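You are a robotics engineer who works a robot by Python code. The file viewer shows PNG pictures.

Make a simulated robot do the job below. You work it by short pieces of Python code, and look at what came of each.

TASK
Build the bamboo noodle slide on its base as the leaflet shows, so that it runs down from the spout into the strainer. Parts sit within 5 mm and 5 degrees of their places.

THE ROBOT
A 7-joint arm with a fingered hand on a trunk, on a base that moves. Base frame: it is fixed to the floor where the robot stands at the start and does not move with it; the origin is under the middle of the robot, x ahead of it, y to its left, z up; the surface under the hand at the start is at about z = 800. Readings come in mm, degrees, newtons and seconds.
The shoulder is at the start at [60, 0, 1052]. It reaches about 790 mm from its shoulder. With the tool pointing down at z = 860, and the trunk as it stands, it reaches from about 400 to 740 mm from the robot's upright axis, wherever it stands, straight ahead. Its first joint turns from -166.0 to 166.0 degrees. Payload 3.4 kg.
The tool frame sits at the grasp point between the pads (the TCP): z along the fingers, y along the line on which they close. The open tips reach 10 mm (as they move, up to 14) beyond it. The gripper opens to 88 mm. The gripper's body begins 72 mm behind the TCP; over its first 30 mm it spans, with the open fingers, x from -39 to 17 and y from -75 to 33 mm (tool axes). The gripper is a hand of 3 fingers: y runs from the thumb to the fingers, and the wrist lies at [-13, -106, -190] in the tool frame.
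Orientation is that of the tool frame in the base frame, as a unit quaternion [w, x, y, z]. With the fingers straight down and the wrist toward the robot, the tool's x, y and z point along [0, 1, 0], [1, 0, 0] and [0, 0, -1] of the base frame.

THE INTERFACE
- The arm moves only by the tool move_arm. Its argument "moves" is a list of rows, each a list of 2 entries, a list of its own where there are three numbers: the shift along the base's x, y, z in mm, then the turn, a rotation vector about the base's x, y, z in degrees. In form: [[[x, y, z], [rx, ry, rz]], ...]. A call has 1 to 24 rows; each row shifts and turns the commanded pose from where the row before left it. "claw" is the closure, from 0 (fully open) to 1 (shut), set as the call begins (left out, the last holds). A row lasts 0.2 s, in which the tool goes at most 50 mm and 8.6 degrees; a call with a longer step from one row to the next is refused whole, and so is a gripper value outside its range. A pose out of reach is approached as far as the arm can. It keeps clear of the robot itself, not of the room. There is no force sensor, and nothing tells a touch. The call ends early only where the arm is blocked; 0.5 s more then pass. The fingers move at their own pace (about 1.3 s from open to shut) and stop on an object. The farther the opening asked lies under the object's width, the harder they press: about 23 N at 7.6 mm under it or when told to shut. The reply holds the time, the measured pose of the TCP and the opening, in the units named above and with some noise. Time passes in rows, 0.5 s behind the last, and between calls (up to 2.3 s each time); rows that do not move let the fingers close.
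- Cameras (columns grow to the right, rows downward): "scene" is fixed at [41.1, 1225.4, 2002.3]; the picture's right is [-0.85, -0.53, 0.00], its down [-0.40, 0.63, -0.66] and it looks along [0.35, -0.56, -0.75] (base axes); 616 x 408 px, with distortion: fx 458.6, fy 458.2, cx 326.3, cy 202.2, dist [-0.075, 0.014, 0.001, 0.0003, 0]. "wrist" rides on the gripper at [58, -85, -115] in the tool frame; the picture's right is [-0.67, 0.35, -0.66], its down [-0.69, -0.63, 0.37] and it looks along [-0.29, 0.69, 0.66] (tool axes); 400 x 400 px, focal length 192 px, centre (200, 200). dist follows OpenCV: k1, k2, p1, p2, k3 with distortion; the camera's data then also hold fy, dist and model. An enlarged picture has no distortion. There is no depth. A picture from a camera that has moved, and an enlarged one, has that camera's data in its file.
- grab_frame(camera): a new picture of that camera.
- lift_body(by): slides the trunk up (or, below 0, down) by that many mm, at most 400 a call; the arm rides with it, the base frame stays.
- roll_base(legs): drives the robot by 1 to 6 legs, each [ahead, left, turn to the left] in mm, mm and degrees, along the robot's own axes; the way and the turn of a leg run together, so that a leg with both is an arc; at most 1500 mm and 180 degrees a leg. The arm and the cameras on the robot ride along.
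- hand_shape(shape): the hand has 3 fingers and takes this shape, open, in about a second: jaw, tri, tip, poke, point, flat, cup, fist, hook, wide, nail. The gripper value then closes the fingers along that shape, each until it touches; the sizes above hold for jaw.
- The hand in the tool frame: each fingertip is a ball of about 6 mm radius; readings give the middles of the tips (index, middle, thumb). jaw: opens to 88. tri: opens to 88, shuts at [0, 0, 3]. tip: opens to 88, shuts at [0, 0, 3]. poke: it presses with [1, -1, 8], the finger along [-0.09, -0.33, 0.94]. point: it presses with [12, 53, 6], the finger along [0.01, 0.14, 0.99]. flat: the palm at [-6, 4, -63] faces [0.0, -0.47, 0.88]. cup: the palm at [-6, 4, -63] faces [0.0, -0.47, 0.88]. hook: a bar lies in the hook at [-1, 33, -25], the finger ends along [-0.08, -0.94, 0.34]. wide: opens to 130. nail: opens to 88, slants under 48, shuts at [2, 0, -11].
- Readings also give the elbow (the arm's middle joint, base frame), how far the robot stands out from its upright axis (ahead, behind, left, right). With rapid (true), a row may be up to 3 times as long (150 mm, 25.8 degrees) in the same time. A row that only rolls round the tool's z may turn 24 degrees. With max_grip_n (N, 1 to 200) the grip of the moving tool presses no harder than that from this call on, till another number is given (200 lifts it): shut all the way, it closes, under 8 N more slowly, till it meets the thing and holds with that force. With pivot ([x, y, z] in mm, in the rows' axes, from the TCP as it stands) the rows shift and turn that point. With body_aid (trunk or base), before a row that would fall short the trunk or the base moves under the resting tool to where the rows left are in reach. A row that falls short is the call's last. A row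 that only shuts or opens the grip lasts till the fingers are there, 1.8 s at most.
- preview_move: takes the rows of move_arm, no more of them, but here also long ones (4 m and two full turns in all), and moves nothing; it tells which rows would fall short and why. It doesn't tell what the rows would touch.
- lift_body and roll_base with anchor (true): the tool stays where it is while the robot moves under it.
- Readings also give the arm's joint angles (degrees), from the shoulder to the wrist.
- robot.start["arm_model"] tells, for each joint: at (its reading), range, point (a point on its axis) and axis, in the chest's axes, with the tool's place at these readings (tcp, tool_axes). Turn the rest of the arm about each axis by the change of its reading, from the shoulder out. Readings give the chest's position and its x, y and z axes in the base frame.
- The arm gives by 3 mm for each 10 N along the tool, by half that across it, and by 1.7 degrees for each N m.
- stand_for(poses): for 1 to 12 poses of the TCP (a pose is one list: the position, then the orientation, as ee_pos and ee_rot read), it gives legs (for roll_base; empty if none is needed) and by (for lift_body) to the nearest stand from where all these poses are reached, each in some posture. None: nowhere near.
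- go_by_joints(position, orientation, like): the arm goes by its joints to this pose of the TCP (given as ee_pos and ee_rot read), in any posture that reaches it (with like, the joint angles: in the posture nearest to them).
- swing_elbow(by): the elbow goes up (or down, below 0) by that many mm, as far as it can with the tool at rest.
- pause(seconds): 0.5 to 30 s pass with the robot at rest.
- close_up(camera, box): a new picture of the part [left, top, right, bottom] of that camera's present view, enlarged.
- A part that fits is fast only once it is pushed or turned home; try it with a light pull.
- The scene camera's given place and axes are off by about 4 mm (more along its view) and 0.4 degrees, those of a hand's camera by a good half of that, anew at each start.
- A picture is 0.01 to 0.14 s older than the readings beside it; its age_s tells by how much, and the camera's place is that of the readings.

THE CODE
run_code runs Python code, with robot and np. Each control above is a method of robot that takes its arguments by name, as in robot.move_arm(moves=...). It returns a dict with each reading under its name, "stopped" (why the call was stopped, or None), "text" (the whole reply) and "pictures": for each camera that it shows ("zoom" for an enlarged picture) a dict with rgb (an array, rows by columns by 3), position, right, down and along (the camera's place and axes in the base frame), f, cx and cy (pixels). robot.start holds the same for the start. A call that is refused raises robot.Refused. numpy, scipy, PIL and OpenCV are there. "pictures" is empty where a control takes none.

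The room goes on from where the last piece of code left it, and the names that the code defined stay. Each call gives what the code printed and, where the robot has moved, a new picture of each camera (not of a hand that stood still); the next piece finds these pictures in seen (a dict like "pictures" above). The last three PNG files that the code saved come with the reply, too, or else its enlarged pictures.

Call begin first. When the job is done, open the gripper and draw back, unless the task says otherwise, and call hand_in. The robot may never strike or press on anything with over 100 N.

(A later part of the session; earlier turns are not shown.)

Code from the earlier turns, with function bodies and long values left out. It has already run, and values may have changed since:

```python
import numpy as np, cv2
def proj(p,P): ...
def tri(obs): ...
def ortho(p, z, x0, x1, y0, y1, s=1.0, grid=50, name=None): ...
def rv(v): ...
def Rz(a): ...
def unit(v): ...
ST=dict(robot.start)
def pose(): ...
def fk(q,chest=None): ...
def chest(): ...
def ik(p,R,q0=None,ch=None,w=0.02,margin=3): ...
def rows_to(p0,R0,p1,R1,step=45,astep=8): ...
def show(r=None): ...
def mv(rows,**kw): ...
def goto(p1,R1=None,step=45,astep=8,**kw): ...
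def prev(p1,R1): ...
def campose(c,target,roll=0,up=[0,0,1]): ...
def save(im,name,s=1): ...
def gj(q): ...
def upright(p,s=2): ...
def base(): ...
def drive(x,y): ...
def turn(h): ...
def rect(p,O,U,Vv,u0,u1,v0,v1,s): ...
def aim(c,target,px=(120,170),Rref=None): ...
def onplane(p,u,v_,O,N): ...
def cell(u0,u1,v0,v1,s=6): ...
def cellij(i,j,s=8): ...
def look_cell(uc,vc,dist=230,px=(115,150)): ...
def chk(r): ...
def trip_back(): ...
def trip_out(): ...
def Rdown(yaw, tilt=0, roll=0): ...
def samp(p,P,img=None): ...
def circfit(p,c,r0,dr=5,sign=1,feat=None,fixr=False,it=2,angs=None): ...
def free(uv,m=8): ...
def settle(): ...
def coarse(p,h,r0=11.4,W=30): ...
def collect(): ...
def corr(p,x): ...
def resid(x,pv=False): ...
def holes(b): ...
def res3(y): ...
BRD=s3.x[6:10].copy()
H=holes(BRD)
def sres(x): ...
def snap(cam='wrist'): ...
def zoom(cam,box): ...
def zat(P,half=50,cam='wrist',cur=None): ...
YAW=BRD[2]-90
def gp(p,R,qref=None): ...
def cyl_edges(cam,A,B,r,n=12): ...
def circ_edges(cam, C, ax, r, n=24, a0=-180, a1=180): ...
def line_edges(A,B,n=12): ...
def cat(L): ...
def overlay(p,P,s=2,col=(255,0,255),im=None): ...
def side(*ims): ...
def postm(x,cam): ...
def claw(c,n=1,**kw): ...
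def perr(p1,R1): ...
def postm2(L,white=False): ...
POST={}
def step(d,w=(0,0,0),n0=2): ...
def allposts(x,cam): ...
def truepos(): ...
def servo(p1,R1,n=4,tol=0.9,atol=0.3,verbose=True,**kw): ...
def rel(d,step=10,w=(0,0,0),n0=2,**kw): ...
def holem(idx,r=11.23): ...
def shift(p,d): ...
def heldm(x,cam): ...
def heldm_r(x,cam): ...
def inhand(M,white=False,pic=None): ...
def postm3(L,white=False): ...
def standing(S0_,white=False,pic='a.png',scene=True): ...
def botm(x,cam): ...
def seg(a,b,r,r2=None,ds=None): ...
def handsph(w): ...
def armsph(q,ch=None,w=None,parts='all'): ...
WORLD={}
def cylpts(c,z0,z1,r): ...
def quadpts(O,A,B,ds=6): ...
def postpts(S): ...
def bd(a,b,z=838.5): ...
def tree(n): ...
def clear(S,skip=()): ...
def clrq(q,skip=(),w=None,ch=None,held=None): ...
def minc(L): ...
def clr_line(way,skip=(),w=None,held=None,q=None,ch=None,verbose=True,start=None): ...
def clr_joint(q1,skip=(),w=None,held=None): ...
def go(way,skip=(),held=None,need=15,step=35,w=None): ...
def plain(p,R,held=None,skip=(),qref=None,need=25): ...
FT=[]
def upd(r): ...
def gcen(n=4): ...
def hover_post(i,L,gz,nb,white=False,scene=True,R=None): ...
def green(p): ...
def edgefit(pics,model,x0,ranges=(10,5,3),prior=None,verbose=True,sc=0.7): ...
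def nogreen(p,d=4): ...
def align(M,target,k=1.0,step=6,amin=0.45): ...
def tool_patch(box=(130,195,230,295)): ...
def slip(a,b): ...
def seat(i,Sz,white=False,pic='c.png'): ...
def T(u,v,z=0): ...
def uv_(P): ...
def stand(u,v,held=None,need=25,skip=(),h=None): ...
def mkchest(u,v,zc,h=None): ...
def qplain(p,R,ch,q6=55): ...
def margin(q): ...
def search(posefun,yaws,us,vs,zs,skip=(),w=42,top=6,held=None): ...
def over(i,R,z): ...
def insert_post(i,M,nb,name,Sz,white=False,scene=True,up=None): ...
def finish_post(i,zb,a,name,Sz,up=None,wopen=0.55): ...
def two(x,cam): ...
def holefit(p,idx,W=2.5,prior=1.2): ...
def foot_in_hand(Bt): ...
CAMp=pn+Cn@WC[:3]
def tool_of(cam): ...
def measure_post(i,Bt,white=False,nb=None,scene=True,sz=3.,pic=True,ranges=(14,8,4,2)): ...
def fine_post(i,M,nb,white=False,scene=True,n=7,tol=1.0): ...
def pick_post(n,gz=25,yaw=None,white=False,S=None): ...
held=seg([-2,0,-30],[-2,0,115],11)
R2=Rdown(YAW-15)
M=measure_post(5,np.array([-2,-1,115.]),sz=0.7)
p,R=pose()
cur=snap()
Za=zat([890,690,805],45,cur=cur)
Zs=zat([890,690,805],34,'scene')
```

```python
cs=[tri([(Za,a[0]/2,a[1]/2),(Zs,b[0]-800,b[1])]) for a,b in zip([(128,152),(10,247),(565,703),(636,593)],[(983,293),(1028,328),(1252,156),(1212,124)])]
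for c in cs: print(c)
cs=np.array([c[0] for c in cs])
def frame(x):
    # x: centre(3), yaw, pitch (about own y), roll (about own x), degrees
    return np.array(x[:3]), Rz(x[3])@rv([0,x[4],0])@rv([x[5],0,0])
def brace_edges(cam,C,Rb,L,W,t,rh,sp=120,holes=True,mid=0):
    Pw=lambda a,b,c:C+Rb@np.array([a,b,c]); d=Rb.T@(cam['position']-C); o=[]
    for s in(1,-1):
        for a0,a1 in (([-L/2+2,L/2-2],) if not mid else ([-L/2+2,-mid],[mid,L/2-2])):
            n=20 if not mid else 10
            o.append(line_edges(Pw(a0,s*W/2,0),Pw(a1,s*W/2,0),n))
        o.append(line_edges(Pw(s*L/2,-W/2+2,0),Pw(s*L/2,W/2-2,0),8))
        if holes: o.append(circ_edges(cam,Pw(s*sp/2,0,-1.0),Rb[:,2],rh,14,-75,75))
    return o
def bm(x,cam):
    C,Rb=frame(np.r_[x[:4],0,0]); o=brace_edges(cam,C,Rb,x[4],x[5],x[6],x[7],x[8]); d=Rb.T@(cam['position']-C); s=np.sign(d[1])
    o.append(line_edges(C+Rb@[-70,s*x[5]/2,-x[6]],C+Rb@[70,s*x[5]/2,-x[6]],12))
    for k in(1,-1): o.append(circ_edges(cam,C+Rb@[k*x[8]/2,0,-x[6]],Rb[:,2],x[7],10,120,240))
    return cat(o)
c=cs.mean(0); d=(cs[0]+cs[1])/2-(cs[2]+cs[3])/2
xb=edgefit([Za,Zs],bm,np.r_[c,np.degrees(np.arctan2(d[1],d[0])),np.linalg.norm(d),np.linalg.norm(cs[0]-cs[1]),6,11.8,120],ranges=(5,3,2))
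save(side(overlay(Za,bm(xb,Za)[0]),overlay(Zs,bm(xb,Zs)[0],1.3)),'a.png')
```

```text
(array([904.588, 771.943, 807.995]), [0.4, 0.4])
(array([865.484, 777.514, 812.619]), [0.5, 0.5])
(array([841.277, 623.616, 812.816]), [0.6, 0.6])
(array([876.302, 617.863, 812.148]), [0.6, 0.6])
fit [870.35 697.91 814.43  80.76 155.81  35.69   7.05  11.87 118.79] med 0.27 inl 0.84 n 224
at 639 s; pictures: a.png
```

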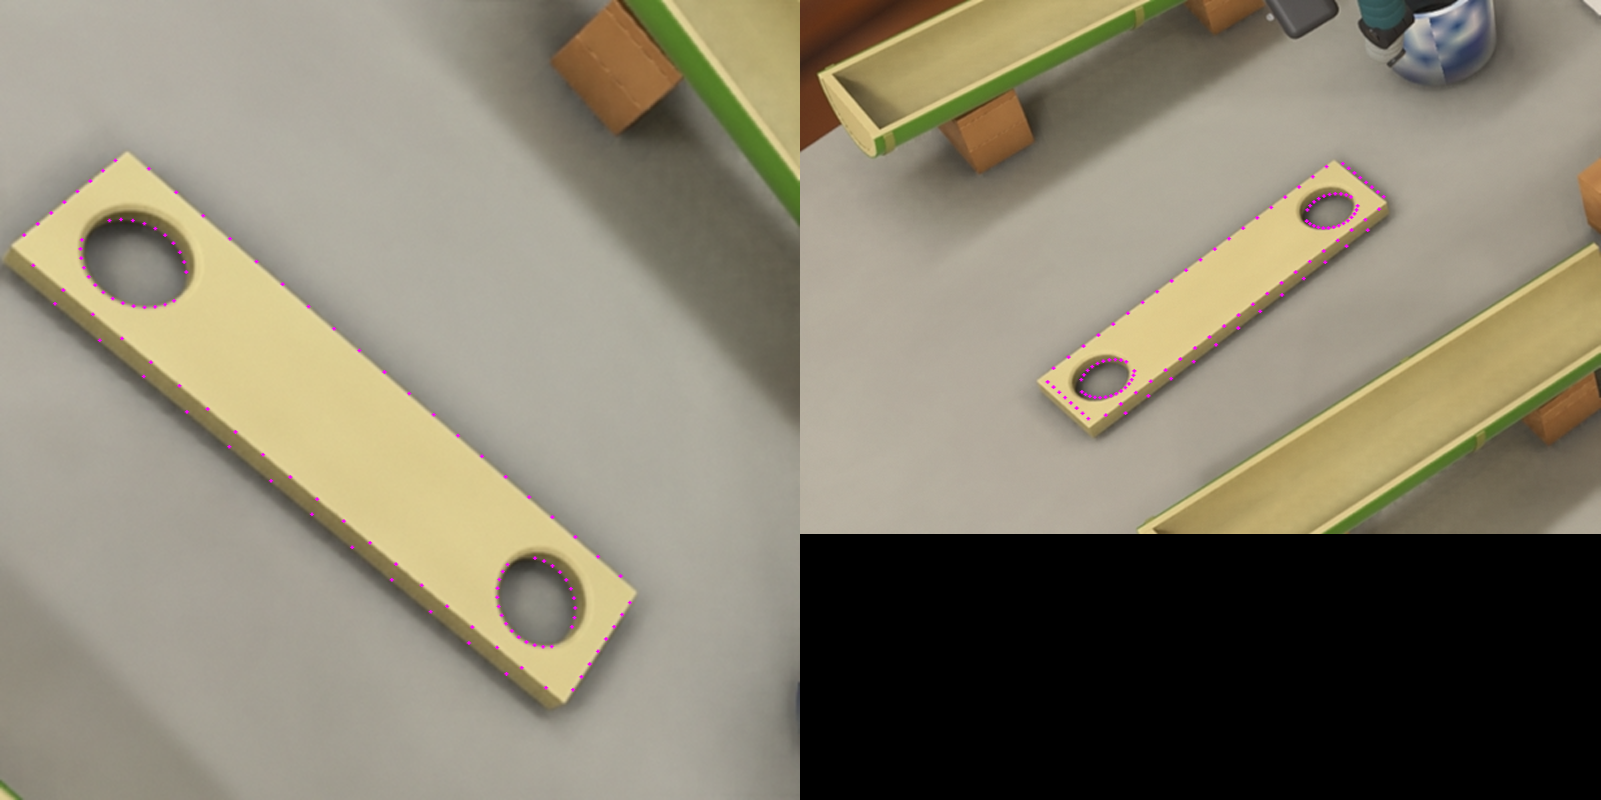

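```python
stand(-370,610); upd(robot.lift_body(by=-15)); print(ST['chest position'],uv_(base()))
claw(0.4)
R=Rdown(YAW); go([([835,690,950],R)]); settle()
Zb=zat([872,697,810],75); 
go([([850,740,930],Rdown(YAW+25))]); settle()
Zc=zat([872,697,810],90)
def bm(x,cam):
    C,Rb=frame(np.r_[x[:4],0,0]); k=cam.get('k',0); C=C+x[8+3*k:11+3*k]
    o=brace_edges(cam,C,Rb,x[4],x[5],x[6],x[7],120); d=Rb.T@(cam['position']-C); s=np.sign(d[1])
    o.append(line_edges(C+Rb@[-70,s*x[5]/2,-x[6]],C+Rb@[70,s*x[5]/2,-x[6]],12))
    for k in(1,-1): o.append(circ_edges(cam,C+Rb@[k*60,0,-x[6]],Rb[:,2],x[7],10,120,240))
    return cat(o)
pics=[dict(q,k=k) for k,q in enumerate([Za,Zb,Zc])]
xb=edgefit(pics,bm,np.r_[872,697.5,811,80.8,157.4,36,7,12,np.zeros(9)],ranges=(8,4,2),prior=[9]*8+[.3]*9)
save(side(overlay(Zb,bm(xb,pics[1])[0]),overlay(Zc,bm(xb,pics[2])[0])),'a.png')
```

```text
roll {'arm': (218.4, 'table'), 'hand': (174.3, 'yelM')}
base [186.  790.8 -10.4] None
[188.3, 792.2, 1004.2] [-371.19   605.117]
claw 0.4 w 52.5 [[5.4, 31.5, 3.0], [-10.1, 32.2, 2.8], [0.1, -33.3, 3.2]] None
clearance {'arm': (180.3, 'yelM'), 'hand': (137.6, 'table')} ik err 0.0 q [ 1. 36.  1. 71. -0. 36. -1.]
clearance {'arm': (170.0, 'yelM'), 'hand': (117.5, 'table')} ik err 0.0 q [  9.  44.  17.  63.   6.  40. -29.]
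fit [873.6  697.49 809.44  80.78 158.26  35.81   0.65  11.67  -0.57  -0.5   -0.28   0.41   0.33  -0.03   0.16   0.17   0.3 ] med 0.23 inl 0.99 n 348
at 645 s; pictures: scene, wrist, a.png
```

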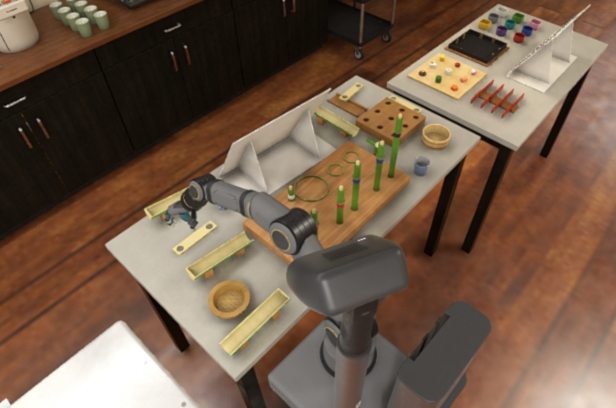

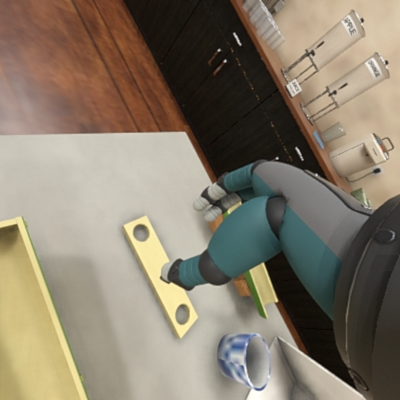

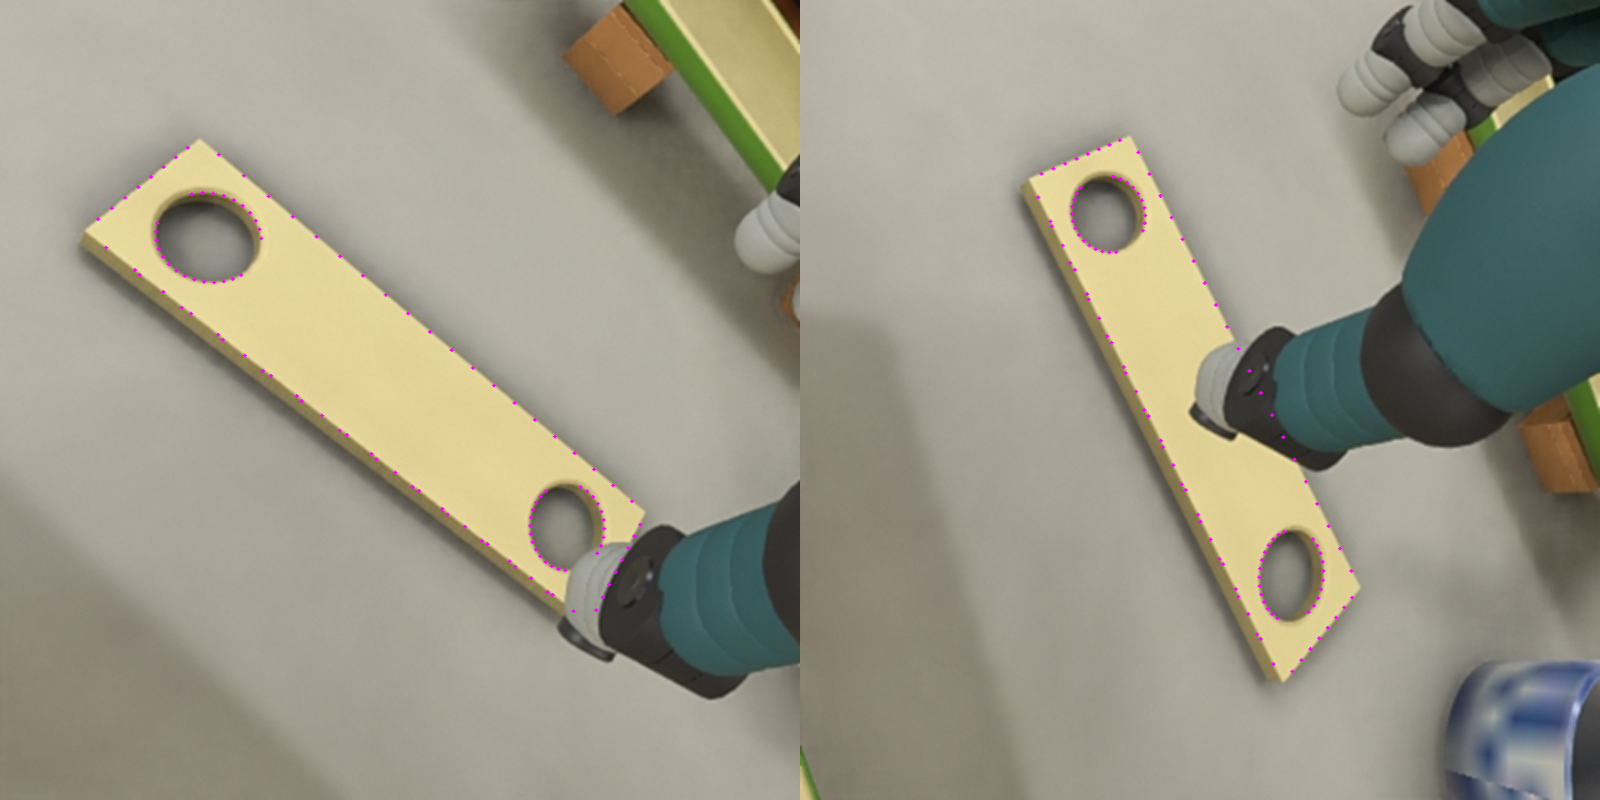

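```python
def tm(x,cam):
    C,Rb=frame(np.r_[xb[:4],0,0]); k=cam.get('k',0); C=C+xb[8+3*k:11+3*k]; d=Rb.T@(cam['position']-C); s=np.sign(d[1])
    return line_edges(C+Rb@[-70,s*xb[5]/2,-x[0]],C+Rb@[70,s*xb[5]/2,-x[0]],30)
def yel(p):
    a=cv2.GaussianBlur(p['rgb'].astype(np.float32),(0,0),0.6); g=(a[...,0]/2+a[...,1]/2-a[...,2])/(a[...,0]/2+a[...,1]/2+a[...,2]+12)
    q=dict(p); q['feat']=np.repeat(np.clip(g,0.07,0.2)[...,None]*700,3,-1); return q
for q in pics: edgefit([yel(q)],tm,[7],ranges=(5,2))
C=xb[:3]; R=Rdown(xb[3]-90); g=C+R[:,0]*1.5
go([([g[0],g[1],860],R)]); servo([g[0],g[1],822],R,step=10); settle(); show()
Za=zat(C,60); save(side(cv2.resize(Za['rgb'],None,fx=2,fy=2),zat(C+[0,0,20],34,'scene')),'a.png')
```

```text
fit [8.05] med 0.06 inl 1.00 n 30
fit [8.07] med 0.06 inl 1.00 n 30
fit [8.03] med 0.04 inl 1.00 n 30
clearance {'arm': (139.3, 'yelM'), 'hand': (47.8, 'table')} ik err 0.0 q [-3. 52. -2. 61.  1. 30.  0.]
servo err [ 0.34  1.47 -0.9 ] [0.01 0.16 0.27]
t 650.5 p [873.5 697.5 822.9] z [ 0.003 -0.    -1.   ] y [ 0.986 -0.165  0.003] grip 52.8 q [-2.3, 55.6, -1.3, 61.7, 1.0, 25.7, 0.4] stopped None
at 651 s; pictures: scene, wrist, a.png
```

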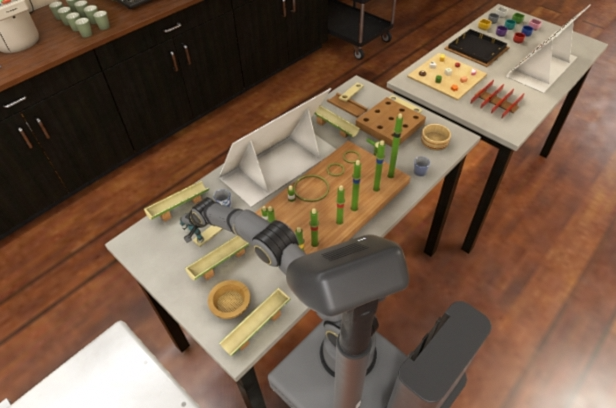

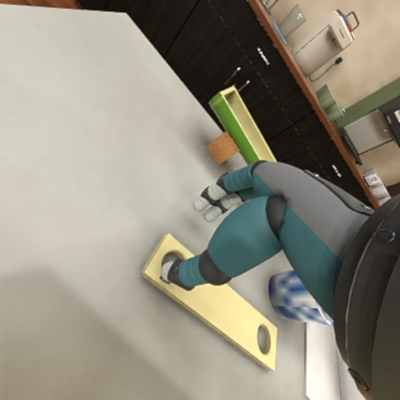

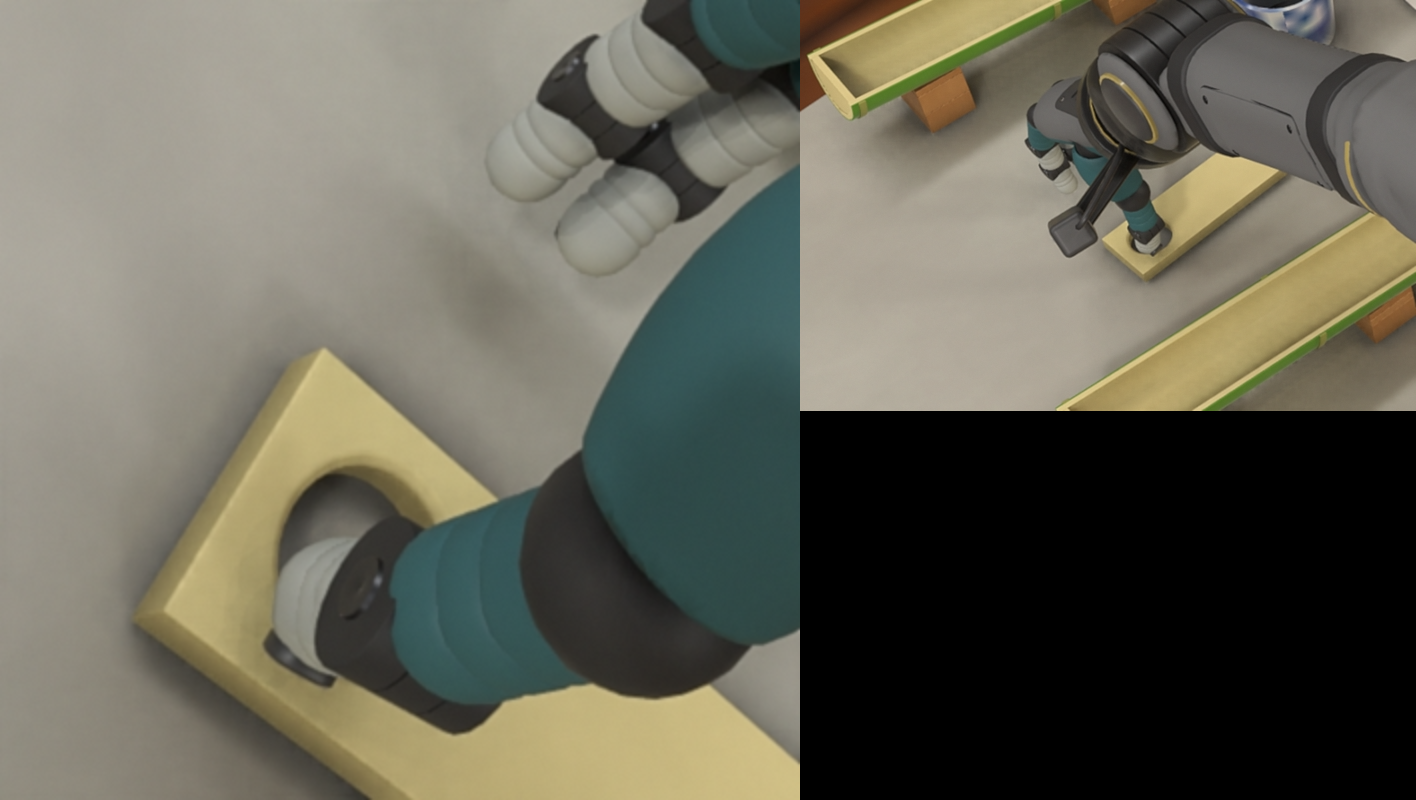

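```python
rel([0,0,60],15); go([([835,650,950],Rdown(YAW))]); settle()
cur=snap(); Zb=zat([865,640,810],85,cur=cur); Zs=zat([865,640,810],50,'scene')
save(side(cv2.resize(Zb['rgb'],None,fx=2,fy=2),Zs),'a.png')
save(ortho(cur,809.4,760,980,500,820,3,20),'b.png')
```

```text
clearance {'arm': (150.3, 'yelM'), 'hand': (83.2, 'table')} ik err 0.0 q [ 6. 38.  2. 67.  4. 38. -7.]
at 653 s; pictures: scene, wrist, a.png, b.png
```

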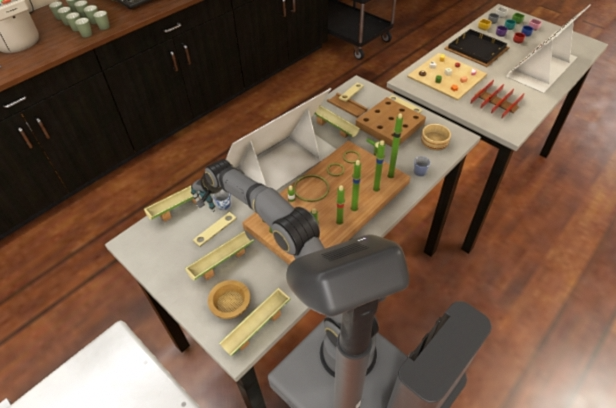

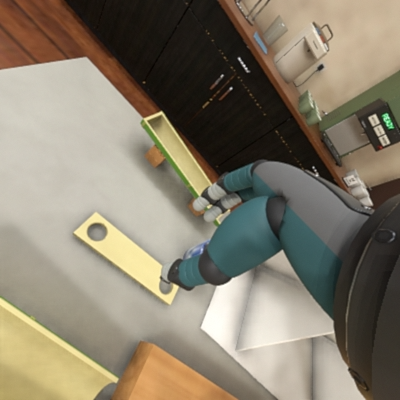

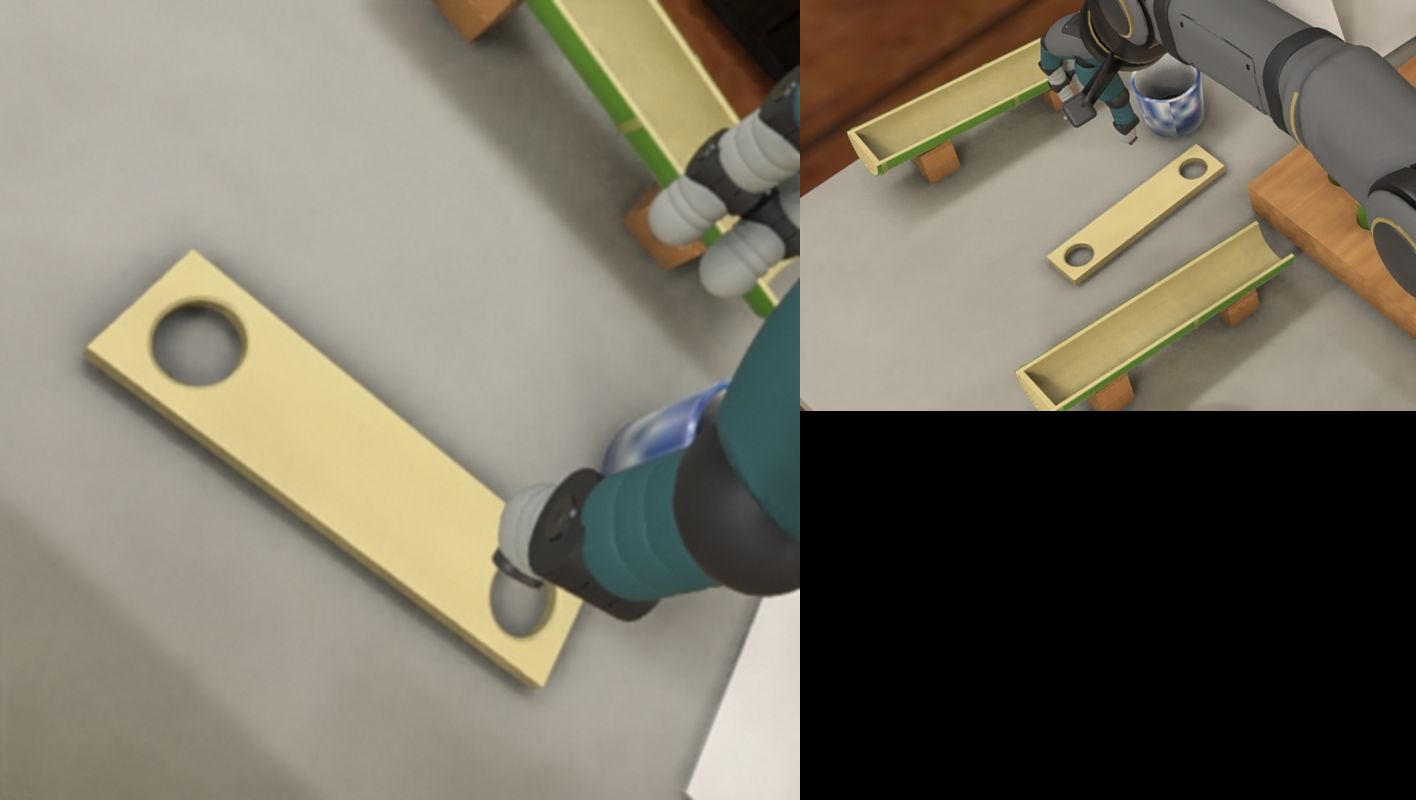

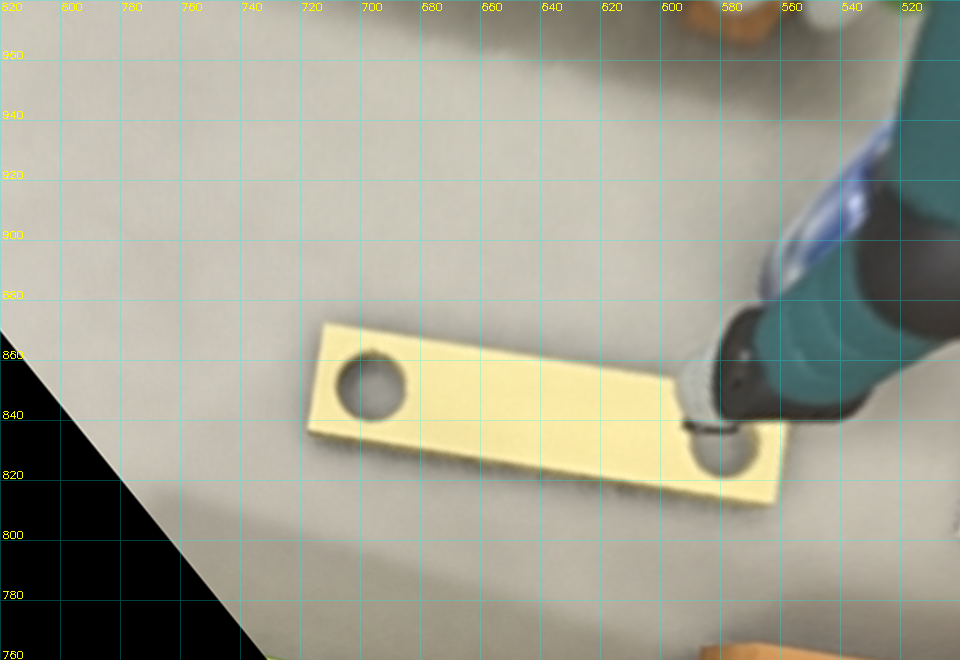

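```python
BL_,BW,BT,BRH=158.,36.,8.,11.8
def brace_model(cam,C,Rb,mid=0,bottom=True):
    o=brace_edges(cam,C,Rb,BL_,BW,BT,BRH,120,mid=mid); d=Rb.T@(cam['position']-C); s=np.sign(d[1])
    if bottom and abs(d[1])>40:
        o+=[line_edges(C+Rb@[-76,s*BW/2,-BT],C+Rb@[-mid,s*BW/2,-BT],8),line_edges(C+Rb@[mid,s*BW/2,-BT],C+Rb@[76,s*BW/2,-BT],8)]
    return cat(o)
def handmask(p,w=None,grow=3):
    # pixels not covered by the hand (wrist camera), by colour-free geometry
    tp,R=tool_of(p); Hs=handsph(ST['grip_width'] if w is None else w); Hs=Hs[Hs[:,3]<40]; Hs=Hs[np.linalg.norm(Hs[:,:3]-CAMp,axis=1)>50]; Pw=Hs[:,:3]@R.T+tp
    h,w_=p['rgb'].shape[:2]; m=np.ones((h,w_),np.uint8); Z=(Pw-p['position'])@p['along']; uv=proj(p,Pw)
    for (u,v_),z_,r in zip(uv,Z,Hs[:,3]):
        if z_>20: cv2.circle(m,(int(u),int(v_)),int((r+grow)*p['f']/z_),0,-1)
    q=dict(p); q['mask']=m>0; return q
def fit_brace(pics,x0,free=(1,1,1,1,0,0),ranges=(10,5,2),pic='a.png',mid=0):
    pics=[handmask(q) if q['f']<2000 and abs(q['position'][2]-2002)>20 and 'mask' not in q else q for q in pics]
    m=lambda x,cam:brace_model(cam,*frame(x),mid=mid)
    pr=[f*10 if f else 0.01 for f in free]
    x=edgefit(pics,m,x0,ranges=ranges,prior=pr)
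    if pic: save(side(*[overlay(q,m(x,q)[0],2 if len(pics)<3 and q['rgb'].shape[1]==400 else 1.25) for q in pics]),pic)
    return x
Zb=handmask(Zb); xb=fit_brace([Zb],[842,637.3,809.4,81,0,0],free=(1,1,.03,1,0,0))
C=xb[:3]; R=Rdown(xb[3]-90); g=C+R[:,0]*1.5
go([([g[0],g[1],860],R)]); servo([g[0],g[1],824],R,step=10,tol=1.2); settle(); show()
xb=fit_brace([zat(C,115)],xb,free=(1,1,.03,1,0,0)); print(R.T@(xb[:3]-tool_of(snap())[0]))
```

```text
fit [842.06 635.99 809.28  80.96  -0.     0.  ] med 0.02 inl 1.00 n 86
clearance {'arm': (83.3, 'yelM'), 'hand': (47.5, 'table')} ik err 0.0 q [  8.  47.   3.  70.   5.  27. -11.]
servo err [0.89 0.57 0.4 ] [ 0.09  0.07 -0.12]
t 657.0 p [841.4 636.9 823.7] z [ 0.001 -0.002 -1.   ] y [ 0.988 -0.155  0.002] grip 52.8 q [8.3, 50.6, 4.0, 70.1, 4.5, 22.6, -11.6] stopped None
fit [843.72 634.88 809.54  80.94   0.    -0.  ] med 0.26 inl 0.94 n 62
[-1.309  1.823 16.174]
at 657 s; pictures: scene, wrist, a.png
```

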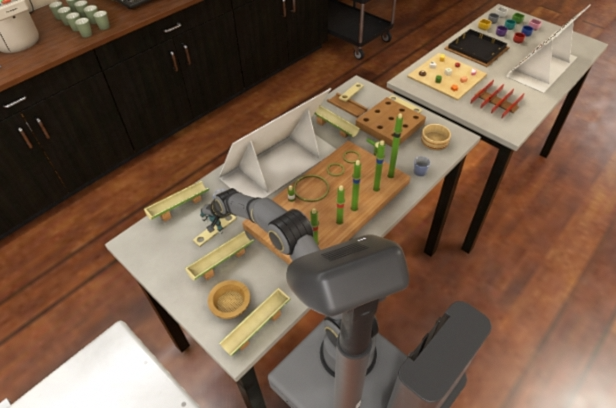

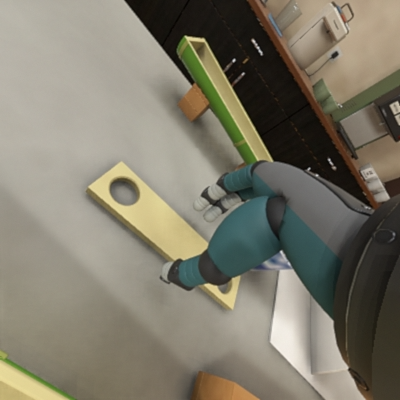

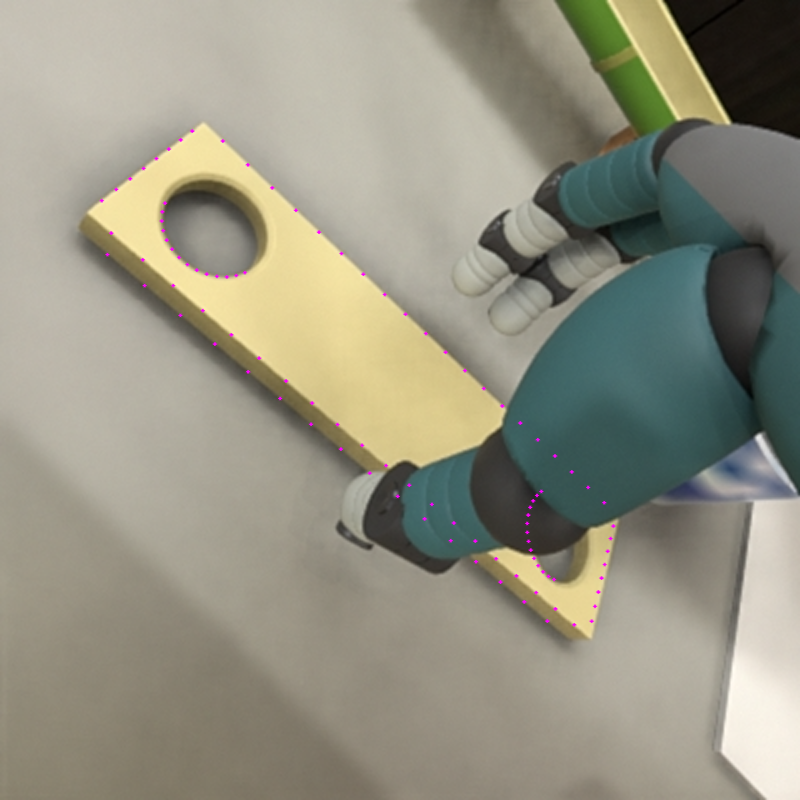

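```python
p,R=pose(); rel(R@[0,1.5,15.3],3); settle(); show()
xb=fit_brace([zat(C,115)],xb,free=(1,1,.03,1,0,0),pic=None); print(R.T@(xb[:3]-tool_of(snap())[0]))
claw(1.0,2,max_grip_n=12); show()
rel([0,0,25],4); settle(); show(); print(FT[-1])
cur=snap(); p,R=tool_of(cur)
xh=fit_brace([zat(p,115,cur=cur)],np.r_[p+R@[-1.3,0,1.5],xb[3],0,0],free=(1,1,1,1,1,1)); print(R.T@(xh[:3]-p))
save(zat(p,34,'scene'),'b.png',2)
```

```text
t 659.2 p [845.2 636.4 811.7] z [ 0.001 -0.002 -1.   ] y [ 0.988 -0.155  0.002] grip 52.8 q [8.4, 52.5, 4.1, 69.6, 4.5, 21.2, -11.9] stopped None
fit [844.56 634.36 809.86  80.82   0.    -0.  ] med 0.21 inl 1.00 n 64
[-1.192  0.421  1.404]
claw 1.0 w 30.1 [[4.2, 19.5, 2.7], [-8.9, 19.1, 4.2], [0.6, -22.9, 1.5]] None
t 660.9 p [845.2 636.4 811.7] z [ 0.001 -0.002 -1.   ] y [ 0.988 -0.155  0.002] grip 30.1 q [8.4, 52.5, 4.1, 69.6, 4.5, 21.2, -11.9] stopped None
t 663.4 p [842.8 638.  836.2] z [ 0.001 -0.002 -1.   ] y [ 0.988 -0.155  0.002] grip 28.8 q [8.1, 49.5, 3.8, 69.8, 4.4, 24.0, -11.3] stopped None
[[  4.2  19.5   2.7]
 [ -8.9  19.9   2.7]
 [  0.5 -24.1   2.8]]
fit [840.77 635.45 835.77  80.07  -0.03  -0.3 ] med 0.24 inl 0.97 n 66
[-1.374 -0.899  1.14 ]
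at 663 s; pictures: scene, wrist, a.png, b.png
```

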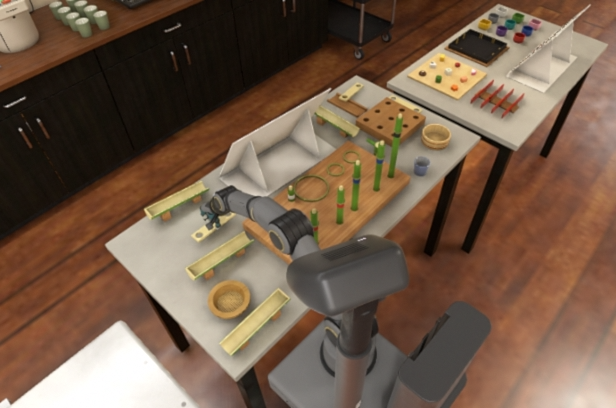

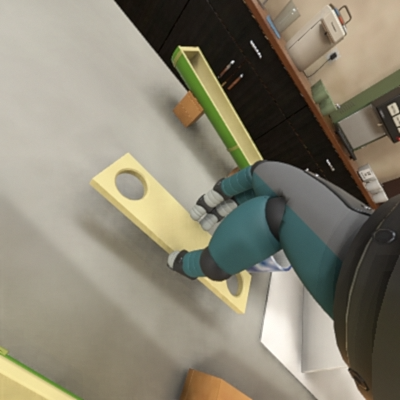

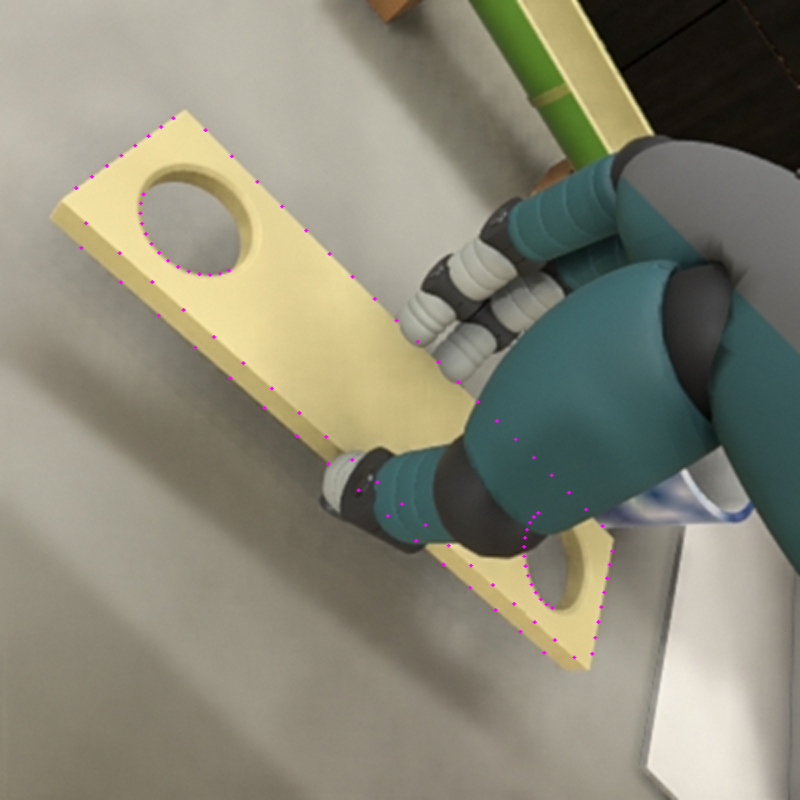

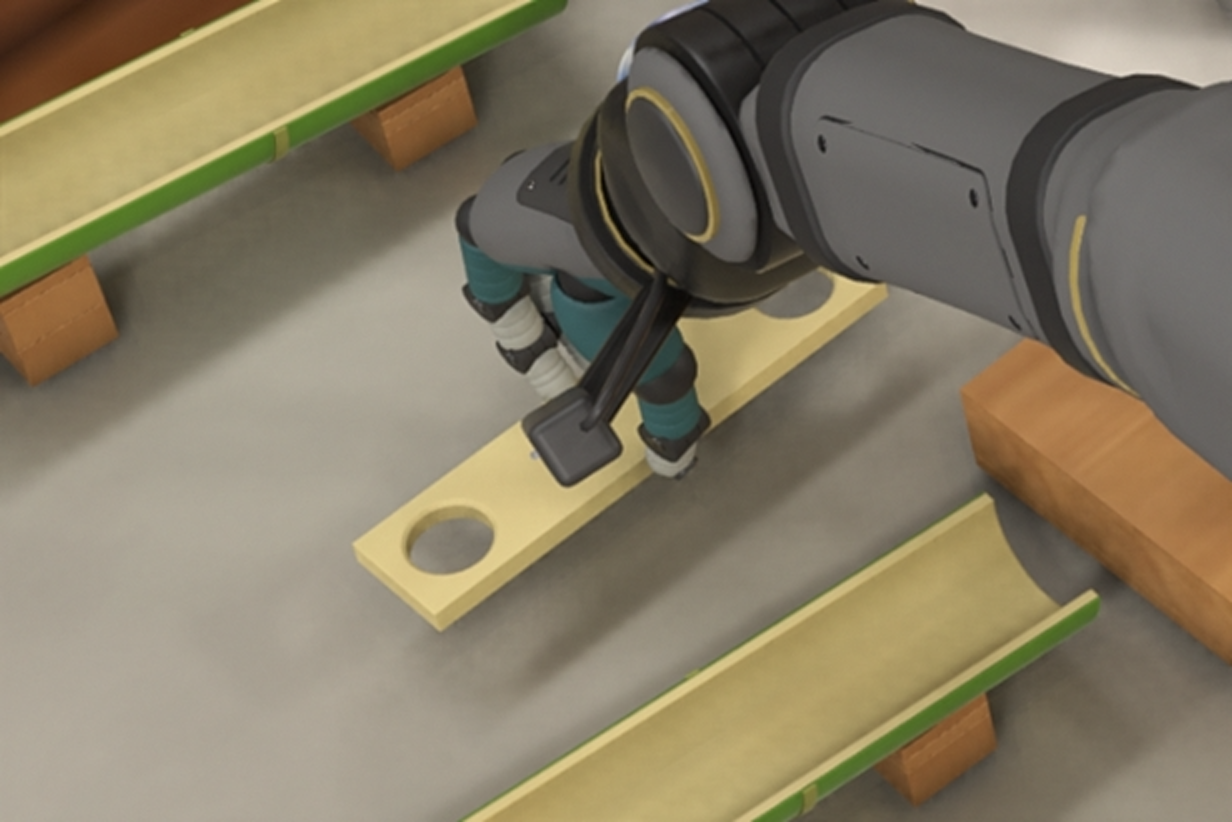

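```python
Cw,Rw=frame(xh); HC,HR=R.T@(Cw-p),R.T@Rw
def heldbrace(): return np.vstack([seg(HC+HR@[-75,s,-4],HC+HR@[75,s,-4],6) for s in(-12,0,12)])
def tool_for(C,Rb,HC,HR):
    R=Rb@HR.T; return C-R@HC,R
held=heldbrace(); R0=Rdown(YAW)
go([(pose()[0]+[0,0,90],R0),(T(220,580,1050),R0),(T(150,560,1180),R0)],held=held)
stand(-490,170,held)
SZ=[1100,1044,1044,992,992,939.5,939.5,888,888]
Rb=Rz(BRD[2]); Cb=np.r_[(H[1,:2]+H[2,:2])/2,SZ[1]+17+8+14]
pt,Rt=tool_for(Cb,Rb,HC,HR)
go([(pt+[0,0,80],Rt),(pt,Rt)],held=held,need=8); servo(pt,Rt,tol=1.3); settle(); show()
cur=snap(); p,R=tool_of(cur); Za=zat(p-[0,0,20],115,cur=cur); Zs=zat(Cb-[0,0,20],40,'scene')
save(side(cv2.resize(Za['rgb'],None,fx=2,fy=2),cv2.resize(Zs['rgb'],None,fx=1.25,fy=1.25)),'a.png')
```

```text
clearance {'arm': (79.7, 'yelM'), 'hand': (41.8, 'table'), 'held': (40.0, 'table')} ik err 0.0 q [ 10.   7.   1.  69.   6.  68. -10.]
roll {'arm': (206.8, 'table'), 'hand': (112.5, 'blueL'), 'held': (65.8, 'black')}
base [ -5.3 379.  -10.2] None
clearance {'arm': (169.8, 'black'), 'hand': (43.9, 'blueL'), 'held': (10.0, 'blueL')} ik err 0.0 q [  8.  -5.   3. 100.   6.  48.  -9.]
servo err [-0.06 -1.38 -0.06] [-0.15 -0.16 -0.29]
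t 677.6 p [ 477.5  278.5 1084.1] z [-0.007  0.002 -1.   ] y [ 0.99  -0.142 -0.007] grip 0.0 q [7.6, -4.3, 2.1, 99.2, 6.3, 49.0, -10.1] stopped None
at 678 s; pictures: scene, wrist, a.png
```

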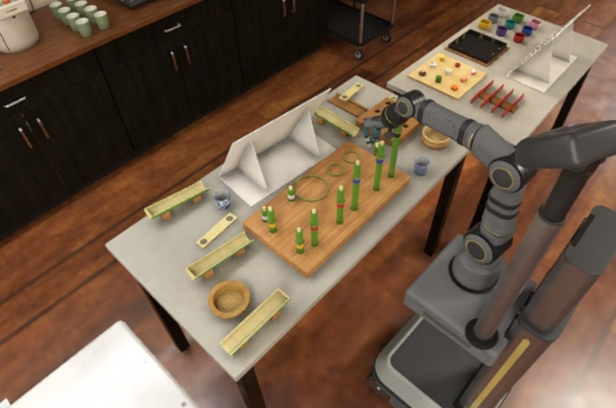

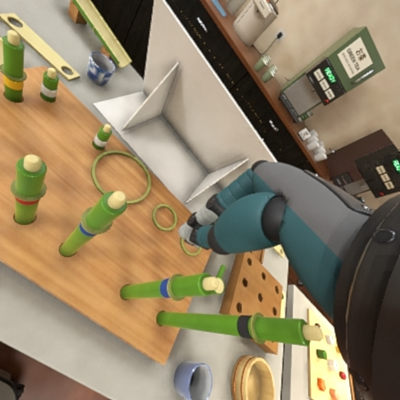

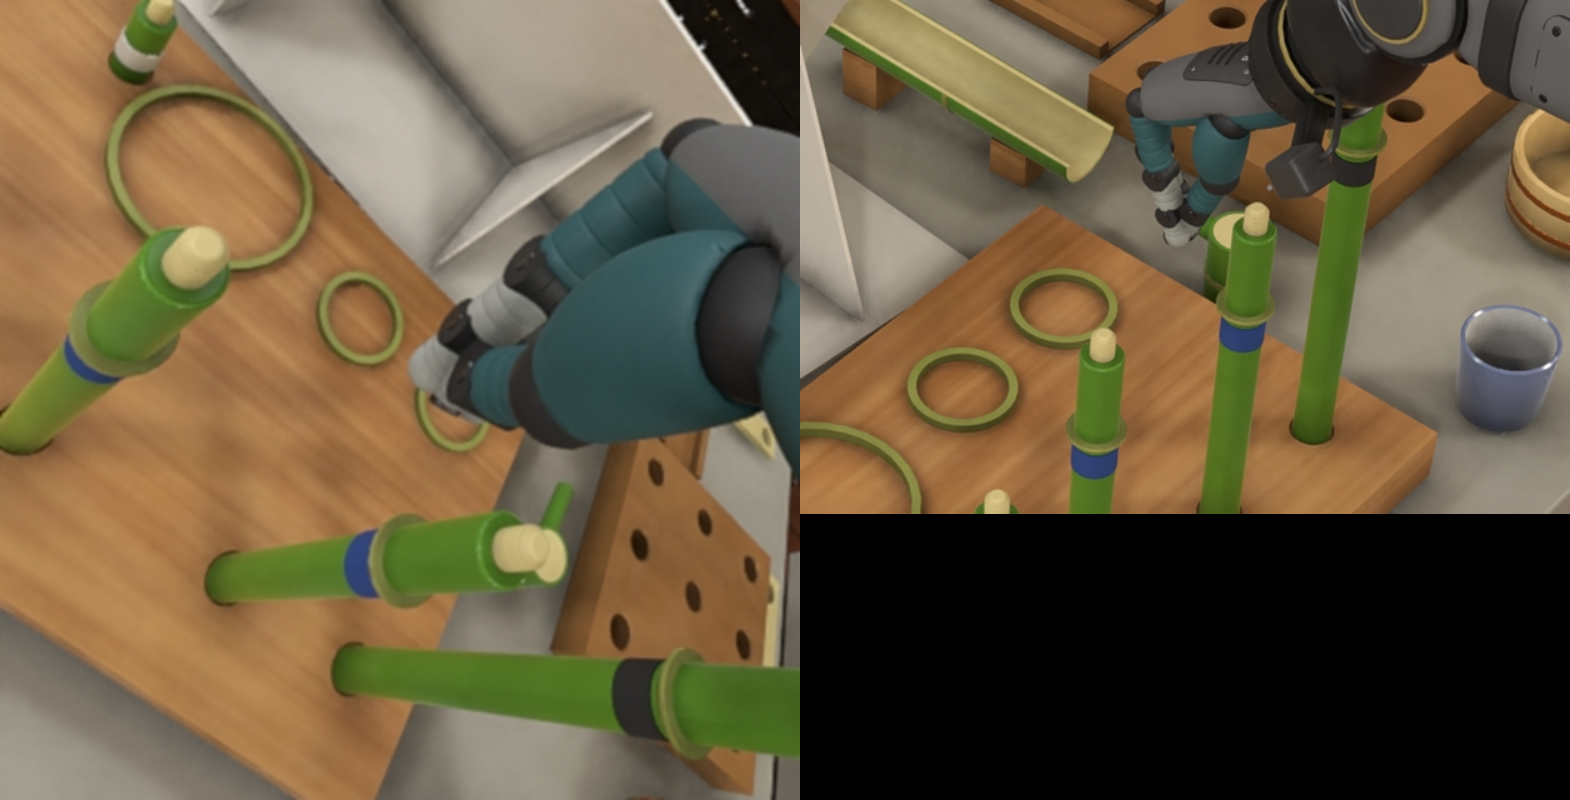

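```python
R0=Rdown(YAW); claw(0.45)
go([(pose()[0]+[0,0,100],R0),(T(30,170,1190),R0)])
stand(-372,590)
go([(T(230,570,1080),R0),([825,655,950],R0)]); settle()
cur=snap(); Zb=handmask(zat([842,636,810],85,cur=cur)); xb=fit_brace([Zb],[842,637,809.4,81,0,0],free=(1,1,.03,1,0,0),ranges=(25,12,5,2))
save(ortho(cur,809.4,760,980,500,820,3,20),'b.png')
r=upd(robot.hand_shape(shape='nail')); print(r['text'])
for c in (0.3,0.45,0.5,0.6,0.7): claw(c)
claw(0.48)
p,R=pose(); Zw=zoom('wrist',[120,160,260,300]); save(side(cv2.resize(Zw['rgb'],None,fx=2,fy=2),zat(p,34,'scene')),'c.png')
```

```text
claw 0.45 w 46.6 [[4.6, 30.9, 3.7], [-8.9, 29.7, 3.2], [0.1, -30.6, 2.0]] None
clearance {'arm': (185.2, 'black'), 'hand': (60.0, 'blueR')} ik err 0.0 q [ 5.  7.  4. 67.  0. 69. -1.]
roll {'arm': (207.3, 'table'), 'hand': (119.1, 'blueR')}
base [190.7 772.9 -10.8] None
clearance {'arm': (161.6, 'yelM'), 'hand': (118.5, 'board')} ik err 0.0 q [ 4. 34.  4. 74. -0. 35. -3.]
fit [835.28 635.76 809.55  85.9    0.    -0.  ] med 0.20 inl 1.00 n 87
t: 690.5
ee_pos: [824.9, 655.8, 948.8]
ee_rot: [0.002, 0.763, 0.647, 0.0]
grip_width: 79.4
shape: nail
fingertips: [[0.6, 45.8, 2.5], [-6.7, -3.0, -35.8], [-0.2, -50.0, 1.1]]
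joint angles: [3.7, 34.1, 3.2, 73.8, -0.2, 35.0, -2.9]
elbow: [416.8, 721.4, 1202.4]
trunk travel left (down, up): [-478.0, 112.0]
robot x, y, heading: [190.7, 772.7, -10.8]
stands out: [700.0, 280.0, 276.0, 279.0]
chest position: [190.8, 773.9, 1005.8]
chest axes: [[0.9823, -0.1873, 0.0], [0.1873, 0.9823, -0.0005], [0.0001, 0.0005, 1.0]]
claw 0.3 w 63.4 [[-0.1, 33.9, -0.9], [-6.5, -3.9, -41.1], [-0.6, -33.3, -3.0]] None
claw 0.45 w 48.8 [[1.4, 28.0, -9.9], [-7.3, -2.4, -40.2], [1.1, -29.6, -10.9]] None
claw 0.5 w 43.9 [[-0.4, 28.7, -10.1], [-7.1, -3.3, -39.5], [-0.2, -29.6, -12.7]] None
claw 0.6 w 35.9 [[1.6, 23.3, -10.0], [-7.1, -3.3, -39.5], [1.0, -24.8, -11.4]] None
claw 0.7 w 26.6 [[2.0, 17.5, -10.8], [-7.1, -3.3, -39.5], [1.9, -18.7, -12.3]] None
claw 0.48 w 44.6 [[-0.3, 27.0, -11.5], [-7.1, -3.3, -39.5], [-0.5, -28.6, -11.3]] None
at 698 s; pictures: scene, wrist, a.png, b.png, c.png
```

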